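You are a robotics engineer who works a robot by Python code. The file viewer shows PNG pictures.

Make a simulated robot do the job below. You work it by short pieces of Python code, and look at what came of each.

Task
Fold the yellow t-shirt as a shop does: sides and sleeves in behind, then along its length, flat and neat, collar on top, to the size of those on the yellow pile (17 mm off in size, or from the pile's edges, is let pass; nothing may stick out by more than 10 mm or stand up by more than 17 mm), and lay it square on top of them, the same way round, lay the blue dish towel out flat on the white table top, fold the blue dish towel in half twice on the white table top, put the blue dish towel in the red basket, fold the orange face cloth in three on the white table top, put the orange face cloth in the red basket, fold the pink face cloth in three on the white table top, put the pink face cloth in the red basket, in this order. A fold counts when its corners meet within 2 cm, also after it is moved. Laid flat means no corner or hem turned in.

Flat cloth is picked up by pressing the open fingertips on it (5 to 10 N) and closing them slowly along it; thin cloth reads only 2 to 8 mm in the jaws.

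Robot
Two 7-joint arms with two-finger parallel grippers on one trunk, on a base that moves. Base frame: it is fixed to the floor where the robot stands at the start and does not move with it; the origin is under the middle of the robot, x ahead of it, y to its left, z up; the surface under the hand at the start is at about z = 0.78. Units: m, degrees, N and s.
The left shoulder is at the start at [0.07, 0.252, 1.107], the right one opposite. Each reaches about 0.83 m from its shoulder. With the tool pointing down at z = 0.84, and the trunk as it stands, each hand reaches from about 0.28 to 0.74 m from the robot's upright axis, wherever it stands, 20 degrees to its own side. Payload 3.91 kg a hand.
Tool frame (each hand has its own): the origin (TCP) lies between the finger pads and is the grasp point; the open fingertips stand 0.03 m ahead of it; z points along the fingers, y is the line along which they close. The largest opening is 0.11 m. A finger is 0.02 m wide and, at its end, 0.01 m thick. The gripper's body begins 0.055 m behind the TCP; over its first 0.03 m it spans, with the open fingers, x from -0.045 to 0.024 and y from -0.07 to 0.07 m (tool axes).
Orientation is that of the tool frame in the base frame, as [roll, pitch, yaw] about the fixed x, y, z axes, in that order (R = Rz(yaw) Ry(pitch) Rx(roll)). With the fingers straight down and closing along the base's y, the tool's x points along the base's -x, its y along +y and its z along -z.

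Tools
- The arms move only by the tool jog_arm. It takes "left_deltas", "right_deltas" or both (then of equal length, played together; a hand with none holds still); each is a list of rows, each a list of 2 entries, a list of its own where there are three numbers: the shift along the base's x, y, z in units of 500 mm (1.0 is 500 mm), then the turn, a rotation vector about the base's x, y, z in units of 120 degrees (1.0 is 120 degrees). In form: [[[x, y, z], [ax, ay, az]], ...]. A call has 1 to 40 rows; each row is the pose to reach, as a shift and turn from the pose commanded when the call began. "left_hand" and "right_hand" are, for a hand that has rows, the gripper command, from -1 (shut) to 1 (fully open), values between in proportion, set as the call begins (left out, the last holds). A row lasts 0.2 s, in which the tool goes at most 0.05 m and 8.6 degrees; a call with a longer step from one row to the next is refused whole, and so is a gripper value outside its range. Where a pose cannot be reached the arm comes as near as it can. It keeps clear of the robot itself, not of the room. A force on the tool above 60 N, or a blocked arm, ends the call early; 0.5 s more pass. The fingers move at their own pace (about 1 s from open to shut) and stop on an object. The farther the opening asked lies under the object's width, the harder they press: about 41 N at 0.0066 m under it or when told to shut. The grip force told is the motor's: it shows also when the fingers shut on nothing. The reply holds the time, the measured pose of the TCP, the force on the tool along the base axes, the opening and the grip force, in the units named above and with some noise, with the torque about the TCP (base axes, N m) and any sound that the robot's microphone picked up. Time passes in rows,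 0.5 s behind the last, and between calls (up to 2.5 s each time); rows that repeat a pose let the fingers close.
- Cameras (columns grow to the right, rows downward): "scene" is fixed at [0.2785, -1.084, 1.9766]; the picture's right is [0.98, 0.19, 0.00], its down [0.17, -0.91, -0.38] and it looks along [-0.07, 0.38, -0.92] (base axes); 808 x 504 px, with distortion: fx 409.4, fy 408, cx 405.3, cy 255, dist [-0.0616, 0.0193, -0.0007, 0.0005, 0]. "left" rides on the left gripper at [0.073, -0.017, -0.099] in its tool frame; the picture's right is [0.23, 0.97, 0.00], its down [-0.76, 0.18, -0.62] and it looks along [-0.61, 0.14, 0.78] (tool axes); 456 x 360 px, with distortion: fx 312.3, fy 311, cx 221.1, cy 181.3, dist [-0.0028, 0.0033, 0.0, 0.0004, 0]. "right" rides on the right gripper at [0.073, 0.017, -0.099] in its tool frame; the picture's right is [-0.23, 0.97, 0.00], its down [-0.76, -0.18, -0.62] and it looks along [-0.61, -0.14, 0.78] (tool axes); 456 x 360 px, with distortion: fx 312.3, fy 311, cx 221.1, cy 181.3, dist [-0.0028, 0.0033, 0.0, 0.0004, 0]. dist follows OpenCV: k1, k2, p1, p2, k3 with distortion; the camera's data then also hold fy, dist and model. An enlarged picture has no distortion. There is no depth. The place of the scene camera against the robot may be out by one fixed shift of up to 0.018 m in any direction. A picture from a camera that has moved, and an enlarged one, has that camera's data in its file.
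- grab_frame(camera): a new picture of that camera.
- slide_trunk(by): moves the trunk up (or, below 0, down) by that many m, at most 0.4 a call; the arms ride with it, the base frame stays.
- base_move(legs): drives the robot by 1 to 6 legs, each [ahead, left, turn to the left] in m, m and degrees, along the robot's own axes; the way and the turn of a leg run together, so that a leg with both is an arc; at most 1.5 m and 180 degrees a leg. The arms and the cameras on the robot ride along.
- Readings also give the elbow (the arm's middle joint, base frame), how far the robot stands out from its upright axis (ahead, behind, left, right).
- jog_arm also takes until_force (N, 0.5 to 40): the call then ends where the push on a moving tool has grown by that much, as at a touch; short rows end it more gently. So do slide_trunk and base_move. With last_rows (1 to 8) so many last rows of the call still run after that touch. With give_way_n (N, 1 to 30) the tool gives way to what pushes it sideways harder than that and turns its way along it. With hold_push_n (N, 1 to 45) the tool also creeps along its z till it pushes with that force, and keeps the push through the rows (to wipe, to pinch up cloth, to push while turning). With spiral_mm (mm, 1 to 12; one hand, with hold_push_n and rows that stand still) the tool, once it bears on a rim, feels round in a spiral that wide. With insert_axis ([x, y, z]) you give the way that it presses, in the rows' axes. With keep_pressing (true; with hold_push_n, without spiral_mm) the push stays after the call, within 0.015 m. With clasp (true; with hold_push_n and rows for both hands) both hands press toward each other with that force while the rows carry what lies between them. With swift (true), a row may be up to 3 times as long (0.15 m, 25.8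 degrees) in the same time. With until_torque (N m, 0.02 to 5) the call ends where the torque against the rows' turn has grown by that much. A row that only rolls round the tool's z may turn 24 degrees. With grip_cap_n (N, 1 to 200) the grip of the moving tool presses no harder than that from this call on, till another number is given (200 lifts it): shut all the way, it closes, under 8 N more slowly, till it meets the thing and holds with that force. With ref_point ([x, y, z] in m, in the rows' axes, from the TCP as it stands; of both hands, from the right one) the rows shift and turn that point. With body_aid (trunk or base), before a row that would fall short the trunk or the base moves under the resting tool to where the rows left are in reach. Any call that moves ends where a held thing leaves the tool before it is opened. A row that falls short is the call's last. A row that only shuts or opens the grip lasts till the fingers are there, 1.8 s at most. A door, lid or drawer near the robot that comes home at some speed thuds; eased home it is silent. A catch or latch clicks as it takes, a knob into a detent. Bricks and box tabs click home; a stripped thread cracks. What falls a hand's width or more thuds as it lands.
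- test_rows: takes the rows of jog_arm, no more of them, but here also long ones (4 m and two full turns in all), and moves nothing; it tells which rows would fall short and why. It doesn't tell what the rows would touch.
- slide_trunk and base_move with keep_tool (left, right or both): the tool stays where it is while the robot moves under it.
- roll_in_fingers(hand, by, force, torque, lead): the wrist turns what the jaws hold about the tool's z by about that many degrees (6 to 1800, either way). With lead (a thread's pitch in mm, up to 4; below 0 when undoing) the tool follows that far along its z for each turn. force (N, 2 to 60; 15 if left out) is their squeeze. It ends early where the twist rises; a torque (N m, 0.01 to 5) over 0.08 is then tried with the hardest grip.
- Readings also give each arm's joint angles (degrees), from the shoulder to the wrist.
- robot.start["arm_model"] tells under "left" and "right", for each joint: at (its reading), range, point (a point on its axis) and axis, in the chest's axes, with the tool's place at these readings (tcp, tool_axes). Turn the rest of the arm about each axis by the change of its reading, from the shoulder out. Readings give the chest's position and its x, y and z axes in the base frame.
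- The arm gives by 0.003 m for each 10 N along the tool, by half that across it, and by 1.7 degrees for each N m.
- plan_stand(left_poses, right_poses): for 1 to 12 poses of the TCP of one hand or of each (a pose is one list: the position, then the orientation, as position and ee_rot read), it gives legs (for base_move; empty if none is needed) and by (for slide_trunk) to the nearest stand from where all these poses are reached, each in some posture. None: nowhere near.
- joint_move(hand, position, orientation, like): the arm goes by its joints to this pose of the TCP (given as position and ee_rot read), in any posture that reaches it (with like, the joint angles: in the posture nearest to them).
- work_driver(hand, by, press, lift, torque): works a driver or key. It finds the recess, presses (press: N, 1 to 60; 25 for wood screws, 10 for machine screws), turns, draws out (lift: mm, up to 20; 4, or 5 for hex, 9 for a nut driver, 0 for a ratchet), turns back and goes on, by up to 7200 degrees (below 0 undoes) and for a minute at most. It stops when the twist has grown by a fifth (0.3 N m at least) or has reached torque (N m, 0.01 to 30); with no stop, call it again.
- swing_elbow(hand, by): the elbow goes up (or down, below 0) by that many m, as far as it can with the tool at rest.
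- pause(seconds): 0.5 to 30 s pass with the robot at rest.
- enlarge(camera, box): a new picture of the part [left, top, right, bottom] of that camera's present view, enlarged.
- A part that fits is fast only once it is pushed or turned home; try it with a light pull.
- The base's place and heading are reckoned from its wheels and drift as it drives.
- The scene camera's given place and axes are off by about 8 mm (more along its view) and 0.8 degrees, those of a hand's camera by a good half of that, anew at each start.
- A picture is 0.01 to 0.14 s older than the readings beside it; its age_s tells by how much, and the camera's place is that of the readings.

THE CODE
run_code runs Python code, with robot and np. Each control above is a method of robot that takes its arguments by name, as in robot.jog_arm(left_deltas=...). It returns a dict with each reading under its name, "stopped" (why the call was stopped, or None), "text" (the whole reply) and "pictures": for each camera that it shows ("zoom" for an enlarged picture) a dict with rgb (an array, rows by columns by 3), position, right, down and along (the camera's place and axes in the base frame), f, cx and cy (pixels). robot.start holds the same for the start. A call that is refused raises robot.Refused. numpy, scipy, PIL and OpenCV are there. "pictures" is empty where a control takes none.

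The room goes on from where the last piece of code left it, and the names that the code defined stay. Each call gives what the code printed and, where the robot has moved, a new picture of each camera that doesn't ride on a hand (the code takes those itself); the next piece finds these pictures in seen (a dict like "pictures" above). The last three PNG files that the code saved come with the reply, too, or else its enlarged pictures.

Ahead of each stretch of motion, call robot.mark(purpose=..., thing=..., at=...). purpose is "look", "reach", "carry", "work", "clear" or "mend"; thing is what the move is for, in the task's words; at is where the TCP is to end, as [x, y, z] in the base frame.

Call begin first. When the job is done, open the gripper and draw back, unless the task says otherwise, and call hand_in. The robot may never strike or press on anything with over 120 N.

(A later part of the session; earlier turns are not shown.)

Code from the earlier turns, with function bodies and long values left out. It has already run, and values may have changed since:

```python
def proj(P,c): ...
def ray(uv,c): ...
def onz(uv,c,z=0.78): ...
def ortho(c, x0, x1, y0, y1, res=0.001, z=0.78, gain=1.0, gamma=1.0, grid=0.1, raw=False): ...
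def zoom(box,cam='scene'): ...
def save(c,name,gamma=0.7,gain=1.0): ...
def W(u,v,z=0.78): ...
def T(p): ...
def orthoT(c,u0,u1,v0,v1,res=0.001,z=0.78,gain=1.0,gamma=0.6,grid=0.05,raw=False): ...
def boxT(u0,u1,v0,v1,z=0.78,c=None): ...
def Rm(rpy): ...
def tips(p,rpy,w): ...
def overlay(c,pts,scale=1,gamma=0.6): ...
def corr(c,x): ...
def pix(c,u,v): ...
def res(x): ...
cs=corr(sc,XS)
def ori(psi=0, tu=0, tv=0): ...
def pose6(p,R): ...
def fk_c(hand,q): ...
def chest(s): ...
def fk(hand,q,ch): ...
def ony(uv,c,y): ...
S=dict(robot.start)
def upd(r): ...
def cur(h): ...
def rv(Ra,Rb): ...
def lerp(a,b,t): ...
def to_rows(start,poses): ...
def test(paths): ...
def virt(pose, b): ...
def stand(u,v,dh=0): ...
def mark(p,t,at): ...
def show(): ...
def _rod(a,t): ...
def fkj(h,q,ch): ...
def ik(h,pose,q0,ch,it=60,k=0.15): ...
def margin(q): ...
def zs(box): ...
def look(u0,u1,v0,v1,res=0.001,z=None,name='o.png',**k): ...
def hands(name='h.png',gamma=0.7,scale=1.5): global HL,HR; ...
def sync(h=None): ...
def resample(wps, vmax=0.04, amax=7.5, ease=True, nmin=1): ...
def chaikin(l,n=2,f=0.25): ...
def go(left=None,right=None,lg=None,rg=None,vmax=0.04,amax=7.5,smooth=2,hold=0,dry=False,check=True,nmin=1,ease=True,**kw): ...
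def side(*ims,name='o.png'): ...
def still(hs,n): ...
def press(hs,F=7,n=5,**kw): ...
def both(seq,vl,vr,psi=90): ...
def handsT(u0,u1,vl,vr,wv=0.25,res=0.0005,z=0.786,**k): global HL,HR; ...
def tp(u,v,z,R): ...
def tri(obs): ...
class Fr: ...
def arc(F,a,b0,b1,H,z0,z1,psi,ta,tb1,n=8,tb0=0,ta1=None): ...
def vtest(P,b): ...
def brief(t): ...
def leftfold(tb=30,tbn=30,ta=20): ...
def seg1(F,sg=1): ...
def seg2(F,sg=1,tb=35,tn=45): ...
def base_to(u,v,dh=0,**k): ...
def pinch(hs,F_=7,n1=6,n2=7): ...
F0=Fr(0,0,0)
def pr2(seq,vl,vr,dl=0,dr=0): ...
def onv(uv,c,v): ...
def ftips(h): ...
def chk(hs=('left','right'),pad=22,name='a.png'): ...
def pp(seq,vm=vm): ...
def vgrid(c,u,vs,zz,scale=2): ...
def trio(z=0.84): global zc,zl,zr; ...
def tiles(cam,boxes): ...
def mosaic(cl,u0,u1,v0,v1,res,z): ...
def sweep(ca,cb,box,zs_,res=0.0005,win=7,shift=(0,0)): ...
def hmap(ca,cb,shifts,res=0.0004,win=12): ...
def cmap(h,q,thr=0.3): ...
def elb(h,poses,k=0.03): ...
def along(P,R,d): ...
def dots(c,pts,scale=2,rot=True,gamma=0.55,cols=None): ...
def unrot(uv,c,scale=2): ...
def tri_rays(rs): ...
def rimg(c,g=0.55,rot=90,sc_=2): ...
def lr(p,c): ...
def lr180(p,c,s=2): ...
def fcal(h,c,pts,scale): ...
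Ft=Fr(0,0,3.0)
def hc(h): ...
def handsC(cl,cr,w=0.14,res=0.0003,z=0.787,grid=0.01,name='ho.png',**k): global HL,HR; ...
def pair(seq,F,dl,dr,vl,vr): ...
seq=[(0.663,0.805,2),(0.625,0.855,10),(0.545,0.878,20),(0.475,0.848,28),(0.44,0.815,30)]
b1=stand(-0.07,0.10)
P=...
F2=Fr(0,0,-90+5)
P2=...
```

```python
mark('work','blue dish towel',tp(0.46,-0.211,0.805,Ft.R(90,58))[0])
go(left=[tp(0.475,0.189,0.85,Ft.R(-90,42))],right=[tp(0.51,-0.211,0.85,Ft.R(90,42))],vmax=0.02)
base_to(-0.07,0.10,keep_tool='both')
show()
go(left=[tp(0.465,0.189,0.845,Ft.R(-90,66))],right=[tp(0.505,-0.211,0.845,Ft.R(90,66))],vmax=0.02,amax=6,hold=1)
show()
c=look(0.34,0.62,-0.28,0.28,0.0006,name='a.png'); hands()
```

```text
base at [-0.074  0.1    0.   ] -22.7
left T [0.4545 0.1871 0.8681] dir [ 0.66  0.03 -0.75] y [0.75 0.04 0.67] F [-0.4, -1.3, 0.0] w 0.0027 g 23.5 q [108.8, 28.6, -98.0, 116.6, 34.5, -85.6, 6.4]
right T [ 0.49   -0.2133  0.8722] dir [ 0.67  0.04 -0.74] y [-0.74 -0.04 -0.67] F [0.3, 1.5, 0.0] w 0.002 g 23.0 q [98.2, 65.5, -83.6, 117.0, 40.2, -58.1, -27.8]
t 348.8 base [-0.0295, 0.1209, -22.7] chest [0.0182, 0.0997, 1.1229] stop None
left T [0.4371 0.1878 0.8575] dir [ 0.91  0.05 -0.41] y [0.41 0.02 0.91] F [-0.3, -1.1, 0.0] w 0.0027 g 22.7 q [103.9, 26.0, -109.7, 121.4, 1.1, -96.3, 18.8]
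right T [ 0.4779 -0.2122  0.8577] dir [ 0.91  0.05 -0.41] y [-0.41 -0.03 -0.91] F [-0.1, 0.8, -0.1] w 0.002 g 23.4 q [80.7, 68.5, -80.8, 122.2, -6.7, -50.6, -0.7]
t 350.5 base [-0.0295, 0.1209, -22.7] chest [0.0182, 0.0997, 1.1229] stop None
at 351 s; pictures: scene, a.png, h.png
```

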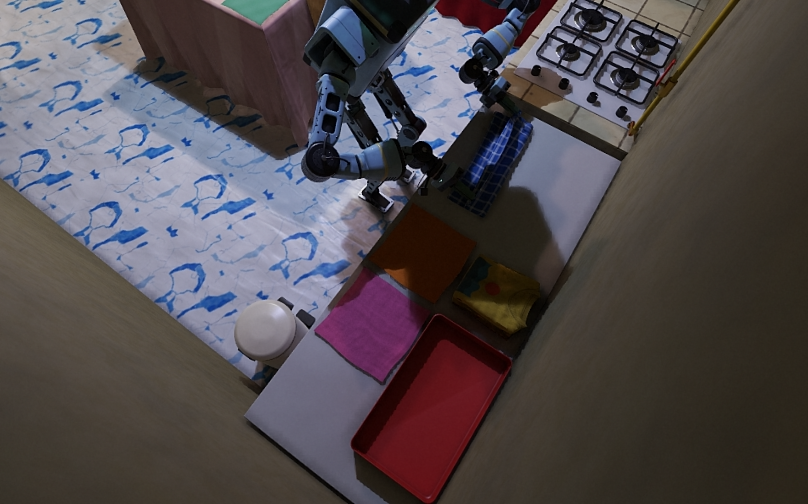

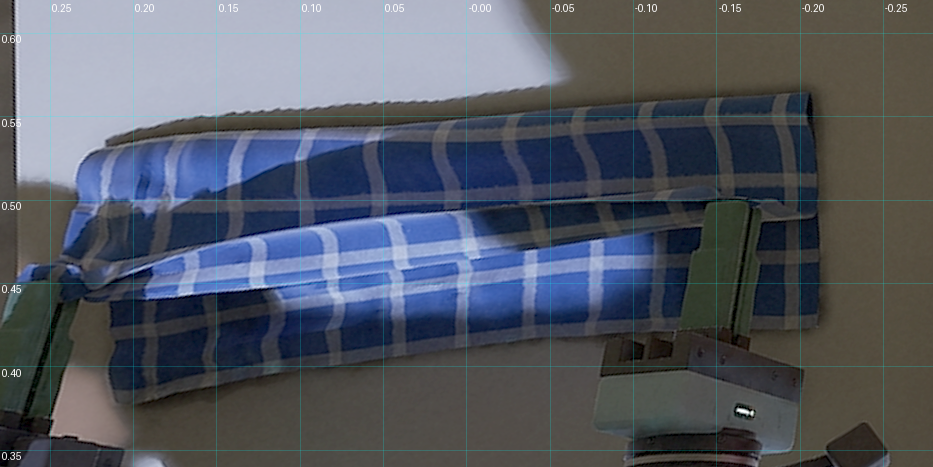

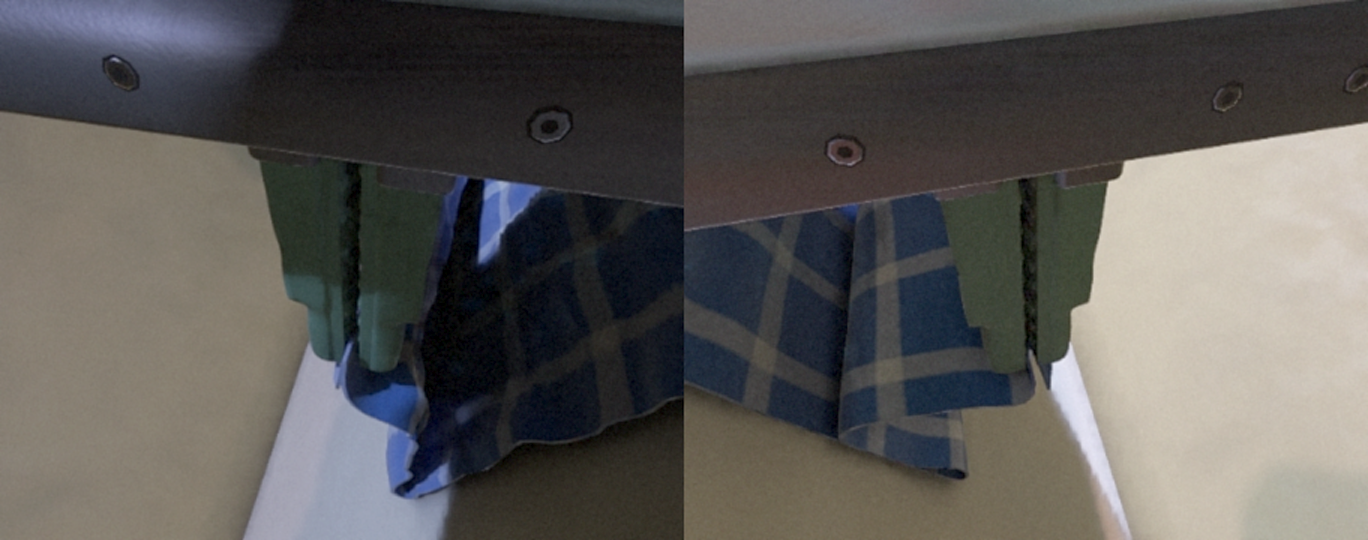

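```python
mark('work','blue dish towel',tp(0.465,-0.212,0.805,Ft.R(90,58))[0])
go(left=[tp(0.492,0.19,0.878,Ft.R(-90,66))],right=[tp(0.548,-0.212,0.902,Ft.R(90,66))],vmax=0.02,hold=1)
c=look(0.34,0.62,-0.28,0.28,0.0006,name='b.png')
Ls=[(0.46,0.86,66),(0.44,0.83,63),(0.434,0.812,60)]; Rs=[(0.502,0.872,66),(0.475,0.835,63),(0.468,0.812,60)]
go(left=[tp(u,0.19,z,Ft.R(-90,t)) for u,z,t in Ls],right=[tp(u,-0.212,z,Ft.R(90,t)) for u,z,t in Rs],vmax=0.018,hold=1)
show()
c=look(0.34,0.62,-0.28,0.28,0.0006,name='a.png'); hands()
```

```text
left T [0.4076 0.1888 0.8265] dir [ 0.86  0.05 -0.5 ] y [0.5  0.03 0.87] F [-0.1, -0.4, 0.1] w 0.0027 g 23.4 q [100.7, 26.0, -110.4, 123.1, 3.6, -97.2, 20.0]
right T [ 0.4419 -0.2131  0.8272] dir [ 0.86  0.04 -0.5 ] y [-0.5  -0.03 -0.87] F [0.0, 0.0, -0.1] w 0.002 g 22.9 q [78.1, 70.4, -82.7, 125.5, -4.6, -52.6, -1.3]
t 354.7 base [-0.0295, 0.1209, -22.7] chest [0.0182, 0.0997, 1.1235] stop None
at 355 s; pictures: scene, b.png, a.png, h.png
```

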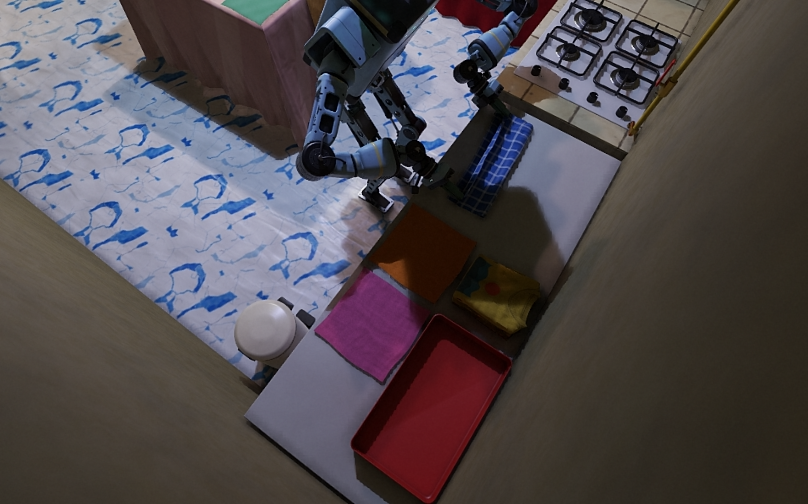

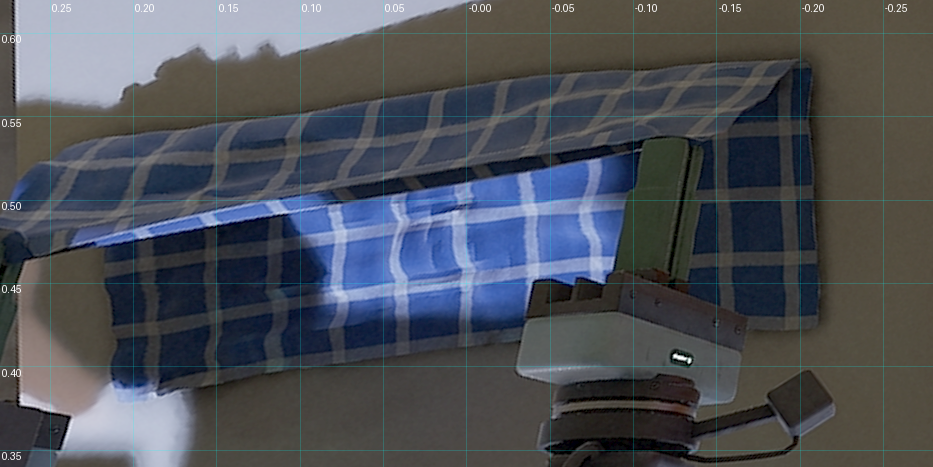

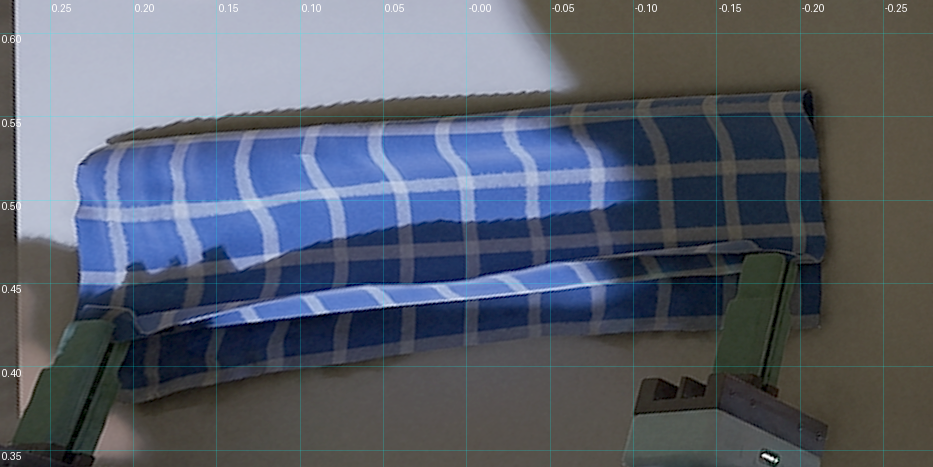

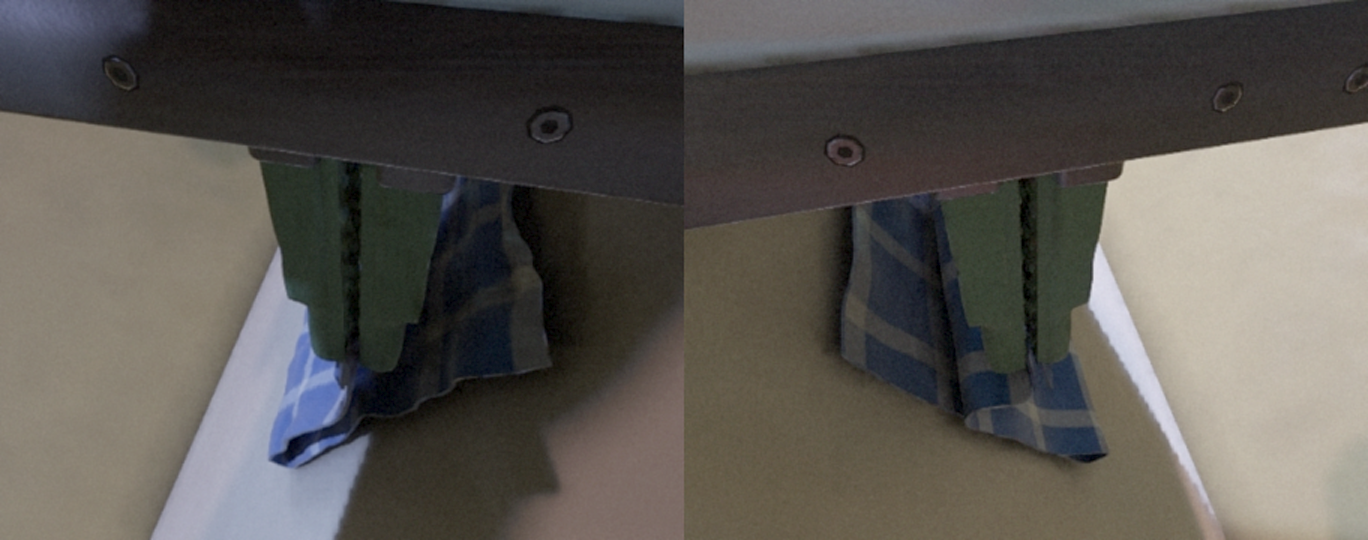

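```python
mark('clear','blue dish towel',tp(0.39,-0.212,0.83,Ft.R(90,55))[0])
go(left=[tp(0.431,0.19,0.813,Ft.R(-90,60))],right=[tp(0.465,-0.212,0.813,Ft.R(90,60))],lg=0.026,rg=0.026,nmin=2,hold=1)
Ls=[(0.40,0.813,60),(0.365,0.818,55),(0.36,0.85,35)]; Rs=[(0.435,0.813,60),(0.40,0.818,55),(0.39,0.85,35)]
go(left=[tp(u,0.19,z,Ft.R(-90,t)) for u,z,t in Ls],right=[tp(u,-0.212,z,Ft.R(90,t)) for u,z,t in Rs],vmax=0.018)
show()
c=look(0.34,0.62,-0.28,0.28,0.0006,name='a.png'); hands()
```

```text
left T [0.3423 0.1898 0.8746] dir [ 0.57  0.03 -0.82] y [0.82 0.04 0.57] F [0.0, 0.4, 0.0] w 0.0257 g 0.1 q [102.1, 29.1, -92.5, 134.6, 38.3, -102.6, 13.4]
right T [ 0.3728 -0.2124  0.8744] dir [ 0.58  0.03 -0.82] y [-0.82 -0.04 -0.58] F [-0.5, -0.2, -0.5] w 0.0261 g 0.0 q [89.5, 77.1, -77.2, 137.8, 41.9, -67.4, -23.8]
t 357.6 base [-0.0295, 0.121, -22.7] chest [0.0182, 0.0997, 1.1233] stop None
at 358 s; pictures: scene, a.png, h.png
```

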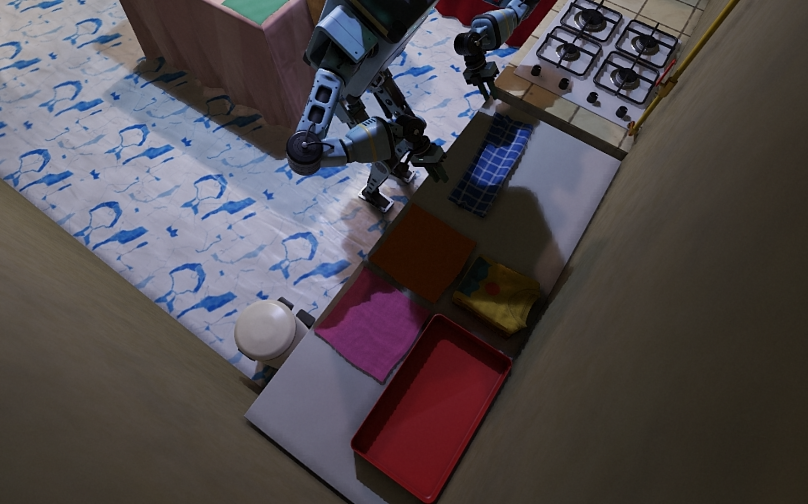

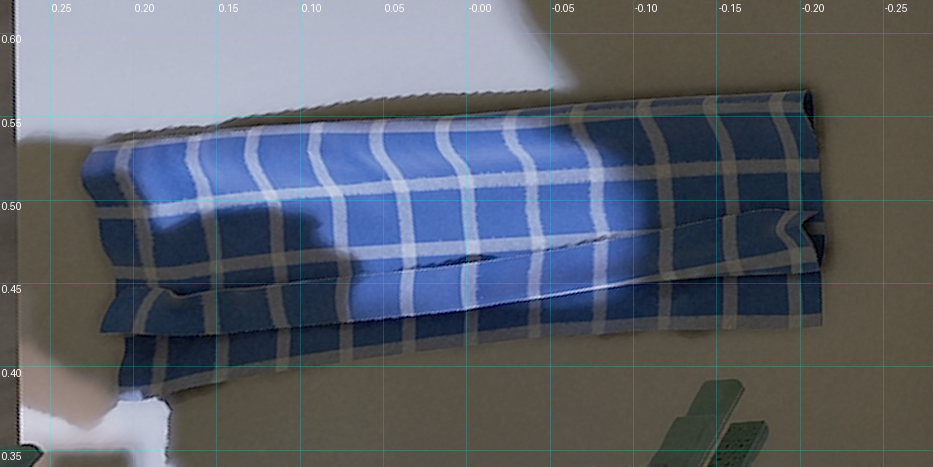

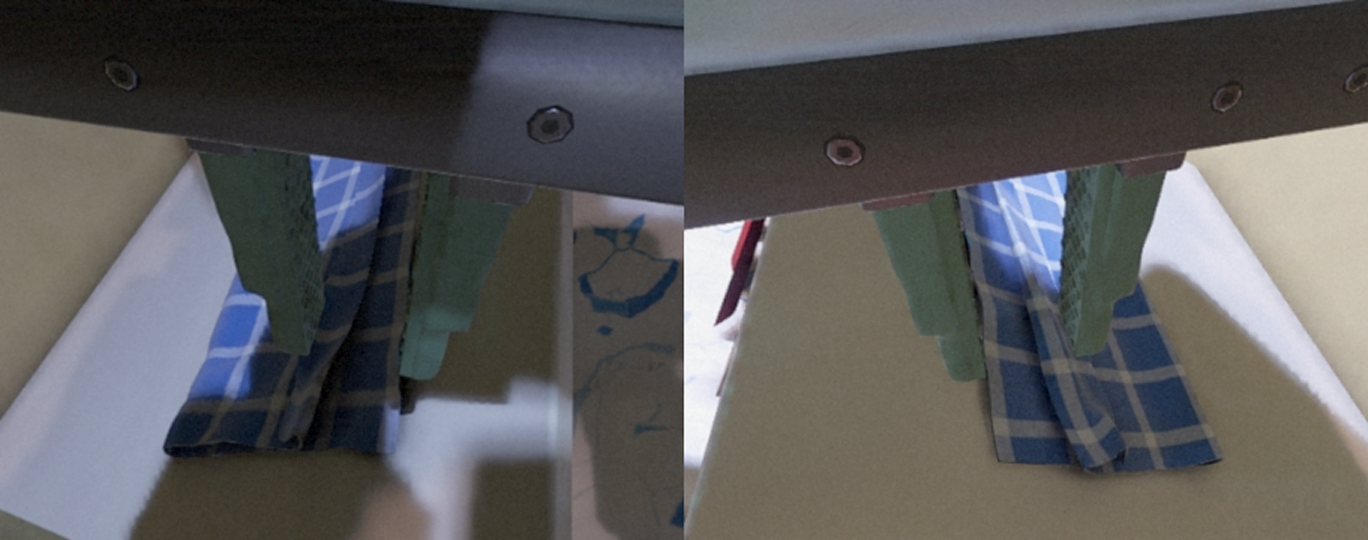

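```python
def hz(h,box):
    c=dict(zoom(box,h)); R=cur(h)[1]; c['position']=np.asarray(c['position'])+(0.003 if h=='left' else -0.0046)*R[:,1]; return c
zl=hz('left',[180,30,360,172]); zr=hz('right',[90,30,270,172])
side(rimg(zl,0.5,180,2),rimg(zr,0.5,180,2),name='b.png')
sl=zs(boxT(0.37,0.55,0.14,0.25,0.79,cs)); save(sl,'a.png',0.45)
sr=zs(boxT(0.40,0.58,-0.24,-0.13,0.79,cs)); save(sr,'c.png',0.45,1.3)
```

```text
at 358 s; pictures: b.png, a.png, c.png
```

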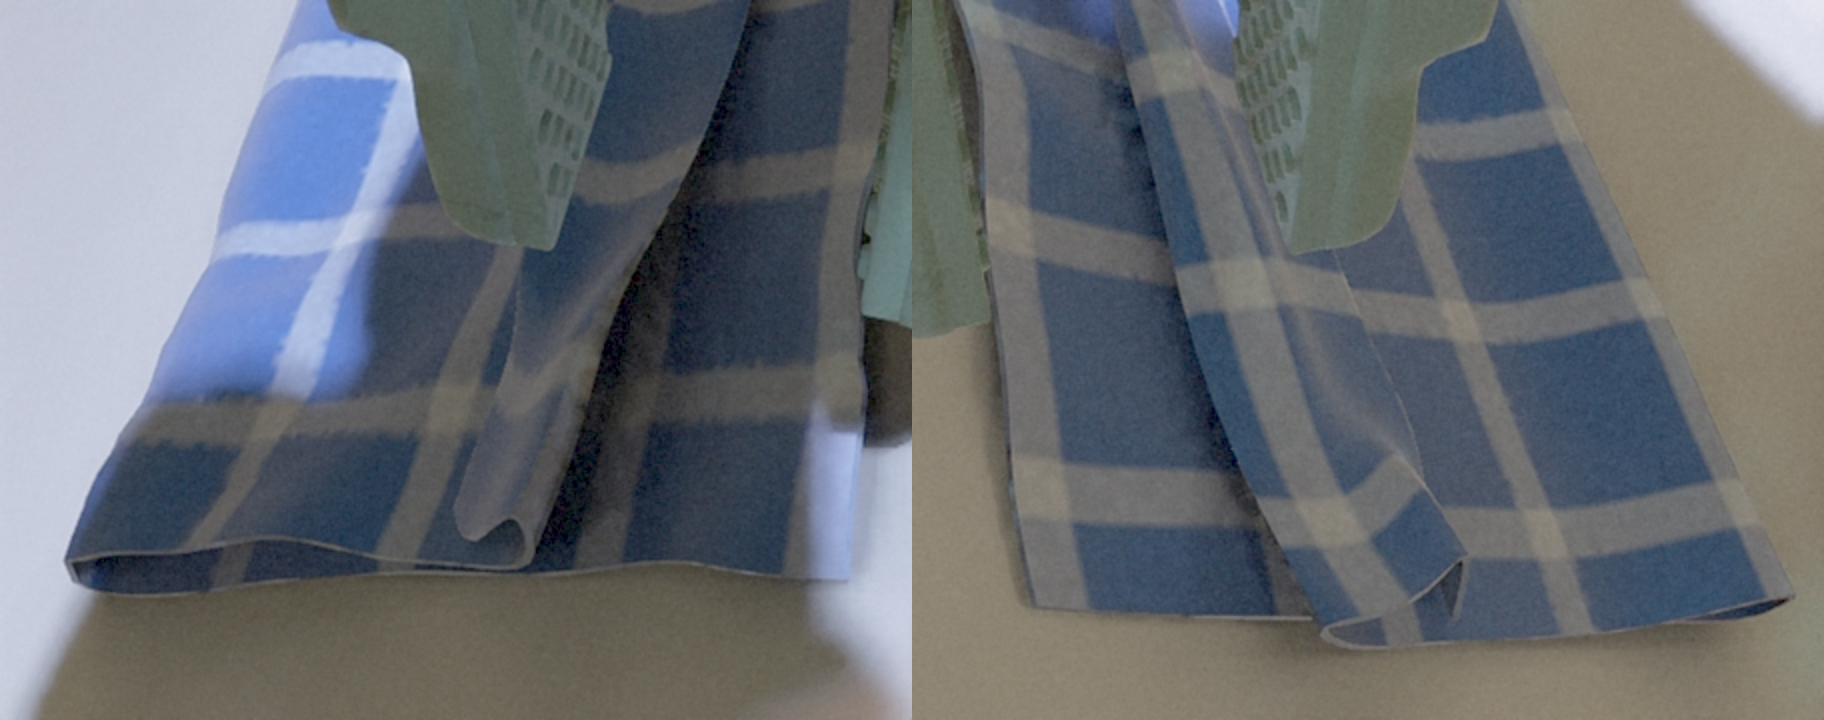

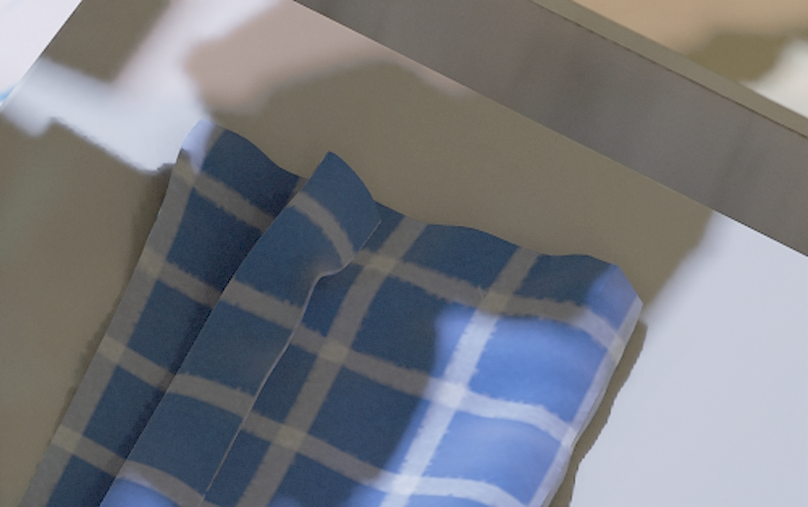

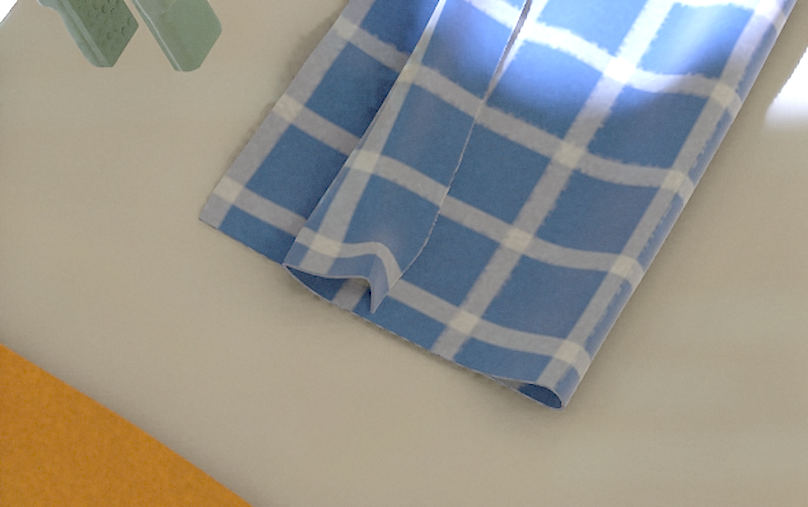

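```python
def t2(a,ch,b,cs_): return tri_rays([lr180(a,ch),(np.asarray(cs_['position']),ray(b,cs_))])
for nm,a,b in (('A',(850,580),(200,118)),('rolltop',(515,520),(330,152)),('tip',(472,540),(380,222)),('cross238',(445,410),(378,263)),('cross199',(275,425),(497,303)),('cross199b',(335,235),(455,398)),('fold',(70,570),(640,300)),('A1',(840,385),(182,172))):
    print(nm,*t2(a,zl,b,sl))
for nm,a,b in (('D',(118,605),(200,220)),('D1',(125,490),(227,190)),('uturn',(410,635),(287,267)),('ridge',(553,557),(375,280)),('tip',(543,622),(375,314)),('cross199',(628,535),(463,322)),('cross199b',(555,318),(515,240)),('hemcross',(415,520),(322,247)),('hemcross2',(335,283),(362,163)),('hemedge',(445,295),(447,200)),('fold',(878,597),(563,400))):
    print(nm,*t2(a,zr,b,sr))
```

```text
A [0.38   0.2052 0.7893] [0.0009, 0.0009]
rolltop [0.4242 0.2052 0.802 ] [0.001, 0.001]
tip [0.4475 0.203  0.787 ] [0.0013, 0.0013]
cross238 [0.4564 0.1848 0.792 ] [0.0001, 0.0001]
cross199 [0.4948 0.1891 0.7942] [0.0014, 0.0014]
cross199b [0.5018 0.1514 0.793 ] [0.0001, 0.0001]
fold [0.5318 0.2156 0.7948] [0.0013, 0.0013]
A1 [0.3864 0.1812 0.791 ] [0.0008, 0.0008]
D [ 0.4243 -0.2159  0.7809] [0.0057, 0.0057]
D1 [ 0.4266 -0.2012  0.7822] [0.0057, 0.0057]
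uturn [ 0.4612 -0.2224  0.7932] [0.0065, 0.0065]
ridge [ 0.4895 -0.2117  0.7964] [0.0067, 0.0067]
tip [ 0.4945 -0.2174  0.7866] [0.0066, 0.0066]
cross199 [ 0.5211 -0.2025  0.7857] [0.0066, 0.0066]
cross199b [ 0.5205 -0.1639  0.7858] [0.0059, 0.0059]
hemcross [ 0.4674 -0.2073  0.7924] [0.0054, 0.0054]
hemcross2 [ 0.4624 -0.1708  0.7926] [0.0051, 0.0051]
hemedge [ 0.4932 -0.1639  0.7865] [0.0058, 0.0058]
fold [ 0.5653 -0.2154  0.7971] [0.0065, 0.0065]
at 358 s; pictures: none, as the robot has not moved
```

```python
Fk=Fr(0,0,6.5)
RLk=Fk.R(-180,0); RRk=Fk.R(0,0)
sl_=(0.467,0.125); sr_=(0.500,-0.138)
mark('mend','blue dish towel',tp(*sr_,0.79,RRk)[0])
go(left=[tp(0.41,0.165,0.86,Ft.R(-130,15)),tp(0.462,0.128,0.835,Ft.R(-170,2)),tp(*sl_,0.80,RLk)],right=[tp(0.44,-0.18,0.86,Ft.R(50,15)),tp(0.495,-0.142,0.835,Ft.R(10,2)),tp(*sr_,0.80,RRk)],lg=0.11,rg=0.11,vmax=0.03,amax=8.4,grip_cap_n=25)
press(['left','right'],1.5,5)
show()
c=look(0.34,0.62,-0.28,0.28,0.0006,name='a.png'); hands()
```

```text
left T [0.4667 0.1253 0.8273] dir [ 0.  0. -1.] y [ 0.11 -0.99 -0.  ] F [0.2, 0.1, 0.1] w 0.11 g 0.0 q [109.3, 12.3, -93.1, 79.1, 81.6, -83.3, -106.2]
right T [ 0.5003 -0.1382  0.8276] dir [ 0.  0. -1.] y [-0.11  0.99 -0.  ] F [-0.4, -0.2, 0.0] w 0.11 g 0.0 q [96.9, 37.8, -72.9, 84.9, 72.6, -91.6, 38.1]
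t 361.8 base [-0.0295, 0.121, -22.7] chest [0.0181, 0.0996, 1.1234] stop None
at 362 s; pictures: scene, a.png, h.png
```

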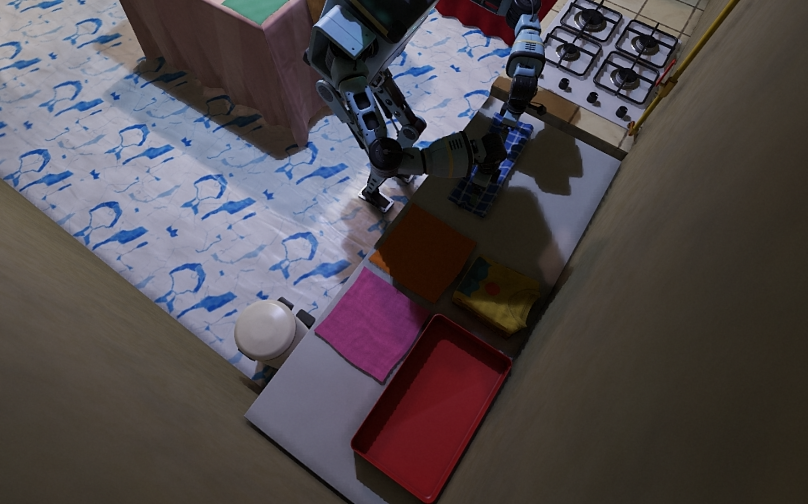

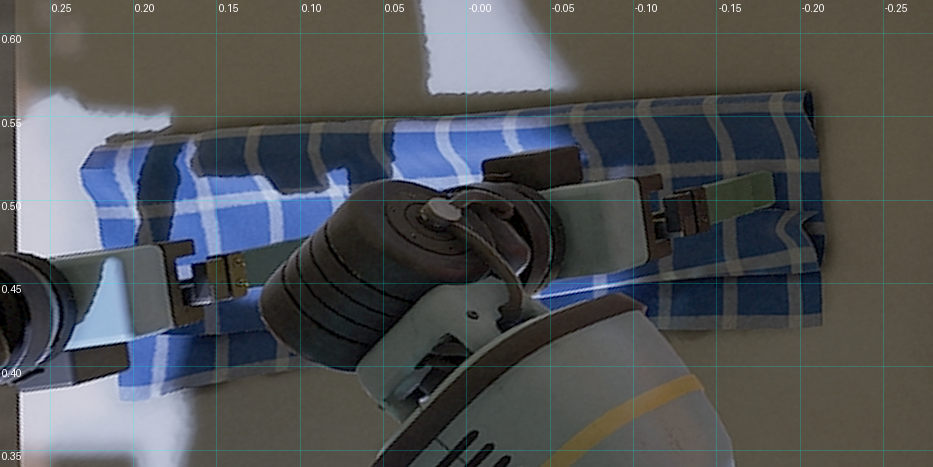

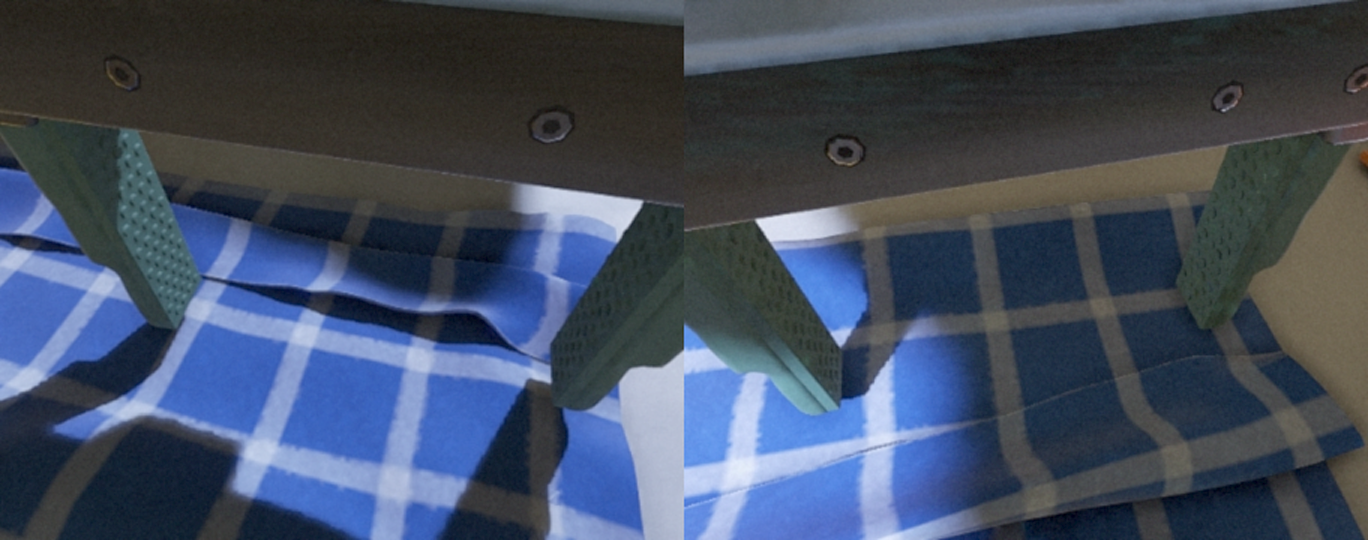

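```python
def sh(p,F,da,z): u,v=F.uv(da,0); return (p[0]+u-F.uv(0,0)[0],p[1]+v-F.uv(0,0)[1],z)
go(left=[tp(*sh(sl_,Fk,-0.002,0.7925),RLk),tp(*sh(sl_,Fk,-0.045,0.7925),RLk)],right=[tp(*sh(sr_,Fk,-0.002,0.7905),RRk),tp(*sh(sr_,Fk,-0.045,0.7905),RRk)],vmax=0.01,smooth=0)
show()
c=look(0.34,0.62,-0.28,0.28,0.0006,name='a.png'); hands()
```

```text
left T [0.4227 0.1199 0.8223] dir [-0. -0. -1.] y [ 0.11 -0.99  0.  ] F [0.3, 0.2, 0.1] w 0.11 g 0.1 q [108.0, 14.7, -93.4, 89.4, 79.8, -83.8, -98.1]
right T [ 0.4553 -0.143   0.8205] dir [ 0. -0. -1.] y [-0.11  0.99 -0.  ] F [-0.4, -0.3, 0.4] w 0.11 g 0.0 q [93.4, 43.7, -72.3, 96.9, 71.9, -91.7, 43.9]
t 363.7 base [-0.0295, 0.121, -22.7] chest [0.0182, 0.0997, 1.1234] stop None
at 364 s; pictures: scene, a.png, h.png
```

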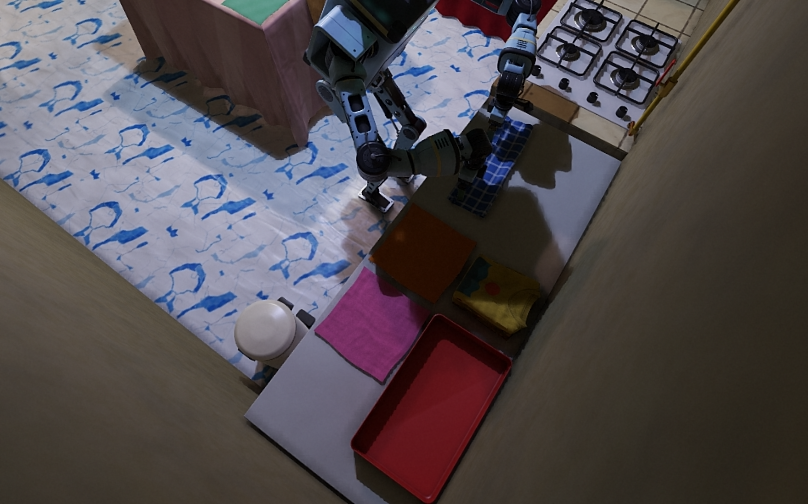

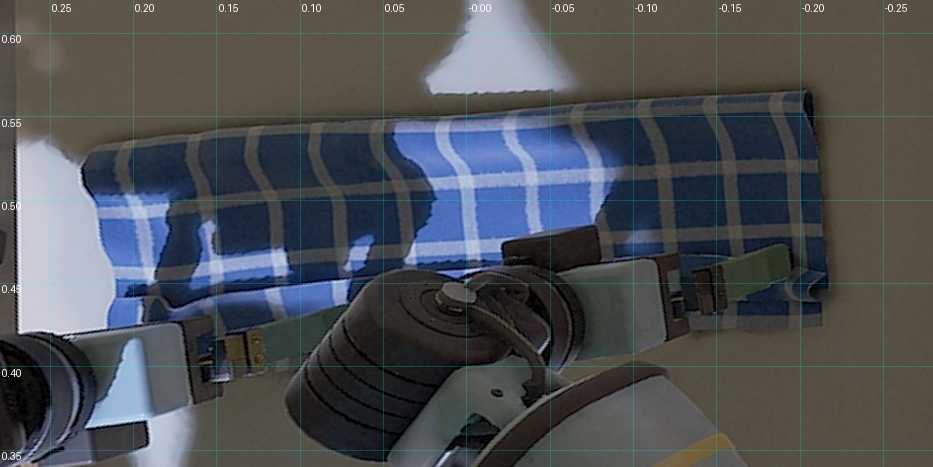

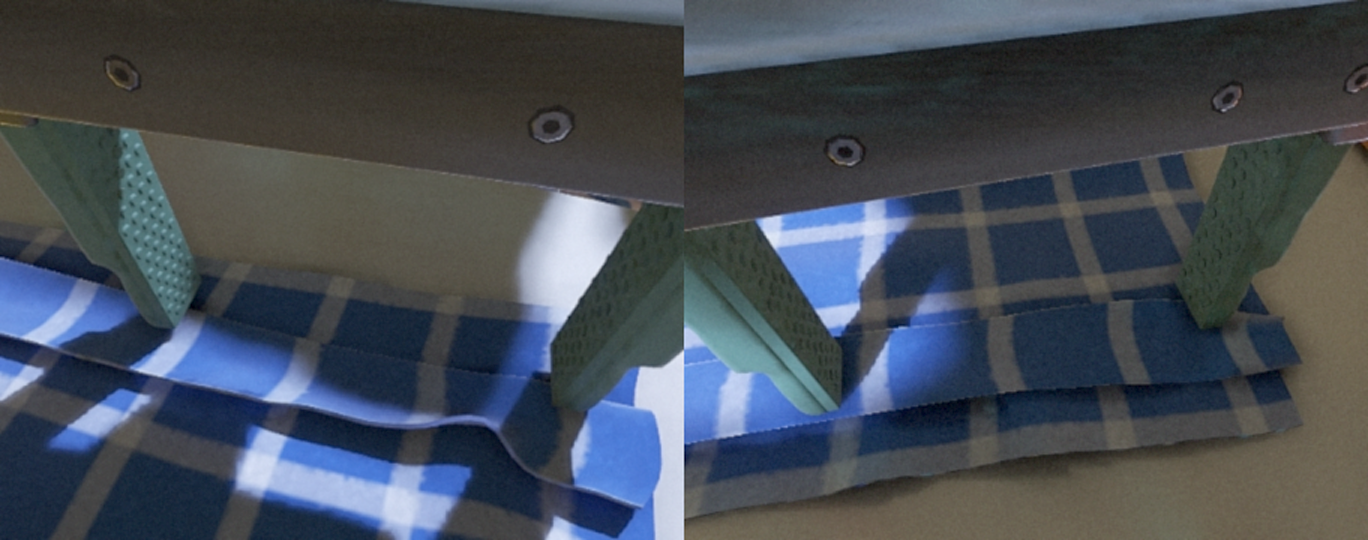

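```python
go(left=[tp(*sh(sl_,Fk,-0.04,0.803),RLk),tp(*sh(sl_,Fk,-0.002,0.803),RLk),tp(*sh(sl_,Fk,0.0,0.791),RLk)],vmax=0.02)
go(left=[tp(*sh(sl_,Fk,0.0,0.781),RLk)],vmax=0.0012,until_force=1.5,ease=False)
show(); hands()
```

```text
STOPPED stopped in row 8 (left hand): the force on the tool changed by as much as was asked; the commanded pose now lies on the row's line, as far along as the tool got
left T [0.4672 0.1252 0.8158] dir [-0. -0. -1.] y [ 0.11 -0.99  0.  ] F [0.2, 0.1, 1.1] w 0.11 g 0.0 q [107.4, 12.0, -92.3, 77.8, 80.3, -83.2, -107.1]
right T [ 0.4554 -0.143   0.8205] dir [ 0. -0. -1.] y [-0.11  0.99 -0.  ] F [-0.2, 0.1, 0.1] w 0.11 g 0.1 q [93.4, 43.7, -72.3, 96.8, 72.0, -91.7, 43.9]
t 366.8 base [-0.0295, 0.1209, -22.7] chest [0.0181, 0.0997, 1.1234] stop stopped in row 8 (left hand): the force on the tool changed by as much as was asked; the commanded pose now lies on the row's line, as far along as the tool got
at 367 s; pictures: scene, h.png
```

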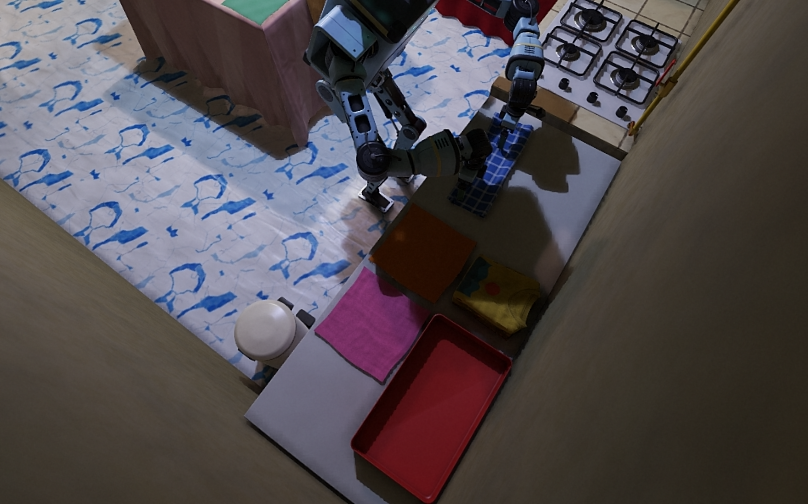

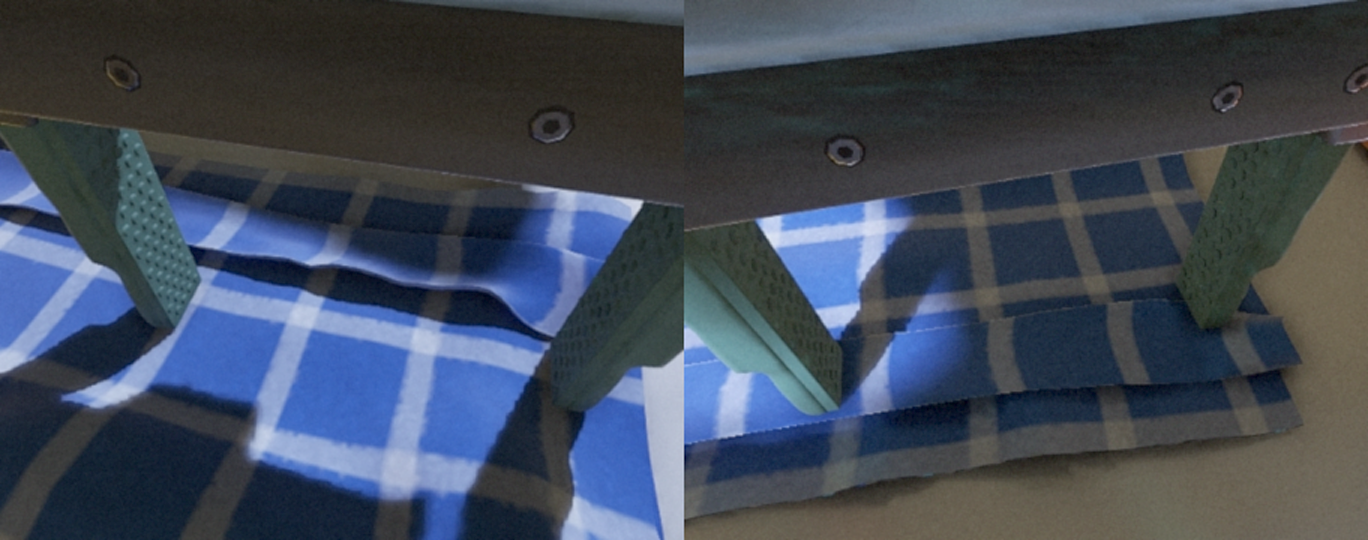

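```python
go(left=[tp(*sh(sl_,Fk,-0.001,0.7882),RLk),tp(*sh(sl_,Fk,-0.05,0.7882),RLk),tp(*sh(sl_,Fk,-0.085,0.7882),RLk)],right=[tp(*sh(sr_,Fk,-0.045,0.7892),RRk),tp(*sh(sr_,Fk,-0.055,0.7890),RRk),tp(*sh(sr_,Fk,-0.088,0.7885),RRk)],vmax=0.01,smooth=0)
show()
c=look(0.34,0.62,-0.28,0.28,0.0006,name='a.png'); hands()
```

```text
left T [0.3826 0.1153 0.8177] dir [ 0. -0. -1.] y [ 0.11 -0.99  0.  ] F [0.4, 0.0, 0.2] w 0.11 g 0.1 q [105.8, 16.0, -92.9, 97.8, 76.9, -85.3, -91.0]
right T [ 0.4121 -0.1481  0.8184] dir [ 0. -0. -1.] y [-0.11  0.99 -0.  ] F [-0.4, -0.2, 0.4] w 0.11 g 0.0 q [90.5, 48.9, -71.9, 107.2, 71.4, -91.8, 48.9]
t 369.3 base [-0.0295, 0.1209, -22.7] chest [0.0182, 0.0996, 1.1234] stop None
at 369 s; pictures: scene, a.png, h.png
```

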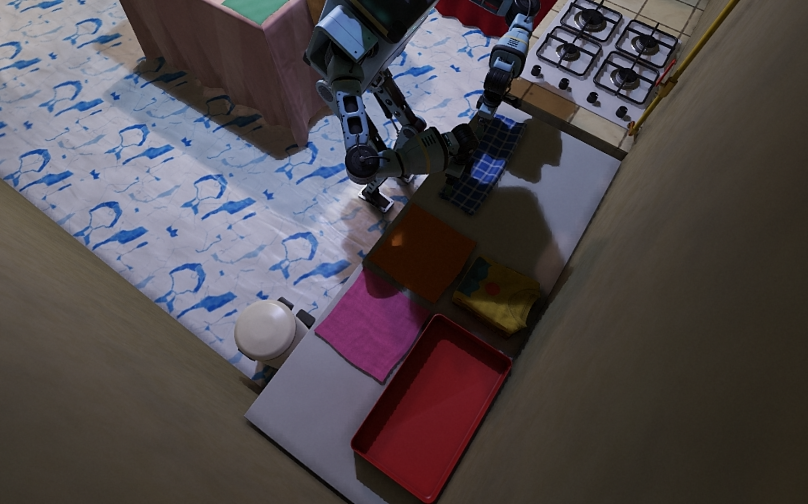

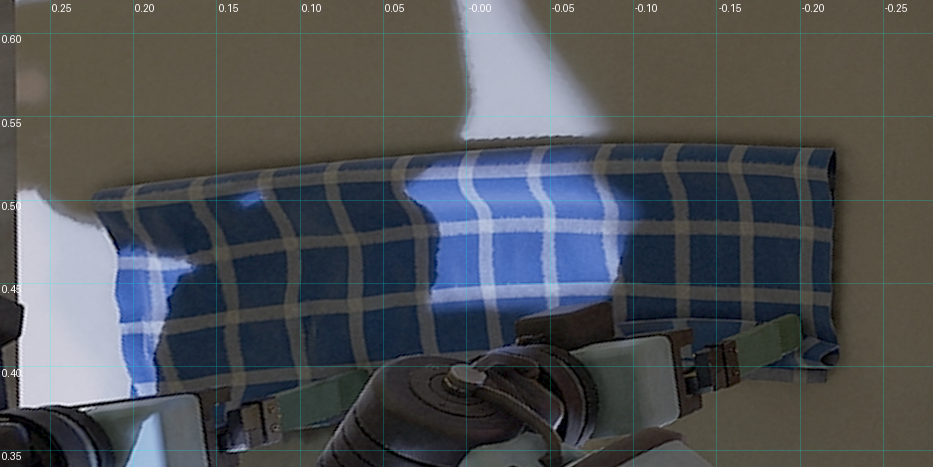

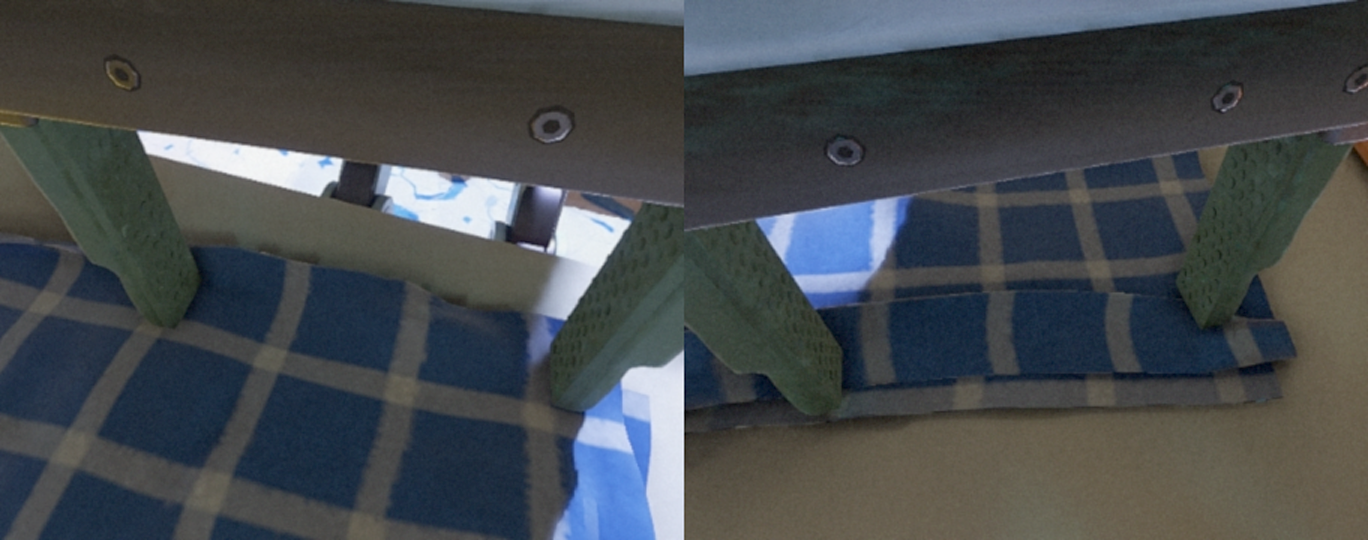

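```python
RRp=Fr(0,0,0).R(40,0)
mark('mend','blue dish towel',tp(0.412,-0.235,0.789,RRp)[0])
go(left=[tp(0.383,0.115,0.805,RLk),tp(0.42,0.15,0.825,RLk),tp(0.462,0.183,0.81,RLk)],right=[tp(0.412,-0.148,0.808,RRk),tp(0.418,-0.09,0.83,F0.R(20,0)),tp(0.412,0.0,0.82,RRp)],lg=0.034,rg=0.0,vmax=0.03,hold=1)
show()
c=look(0.32,0.58,-0.28,0.28,0.0006,name='a.png'); hands()
handsC((0.43,0.18),(0.43,-0.04),w=0.18,res=0.0004)
```

```text
left T [0.4624 0.1833 0.8398] dir [-0.  0. -1.] y [ 0.11 -0.99 -0.  ] F [0.2, 0.3, 0.3] w 0.0503 g 0.0 q [109.1, 22.1, -90.6, 87.6, 81.2, -85.4, -107.9]
right T [4.119e-01 4.000e-04 8.500e-01] dir [ 0.  0. -1.] y [-0.64  0.77  0.  ] F [-0.8, -0.6, 0.0] w 0.0499 g 0.0 q [98.0, 27.7, -76.3, 102.3, 72.7, -97.1, 31.5]
t 371.5 base [-0.0295, 0.1209, -22.7] chest [0.0181, 0.0995, 1.1227] stop None
at 373 s; pictures: scene, a.png, h.png, ho.png
```

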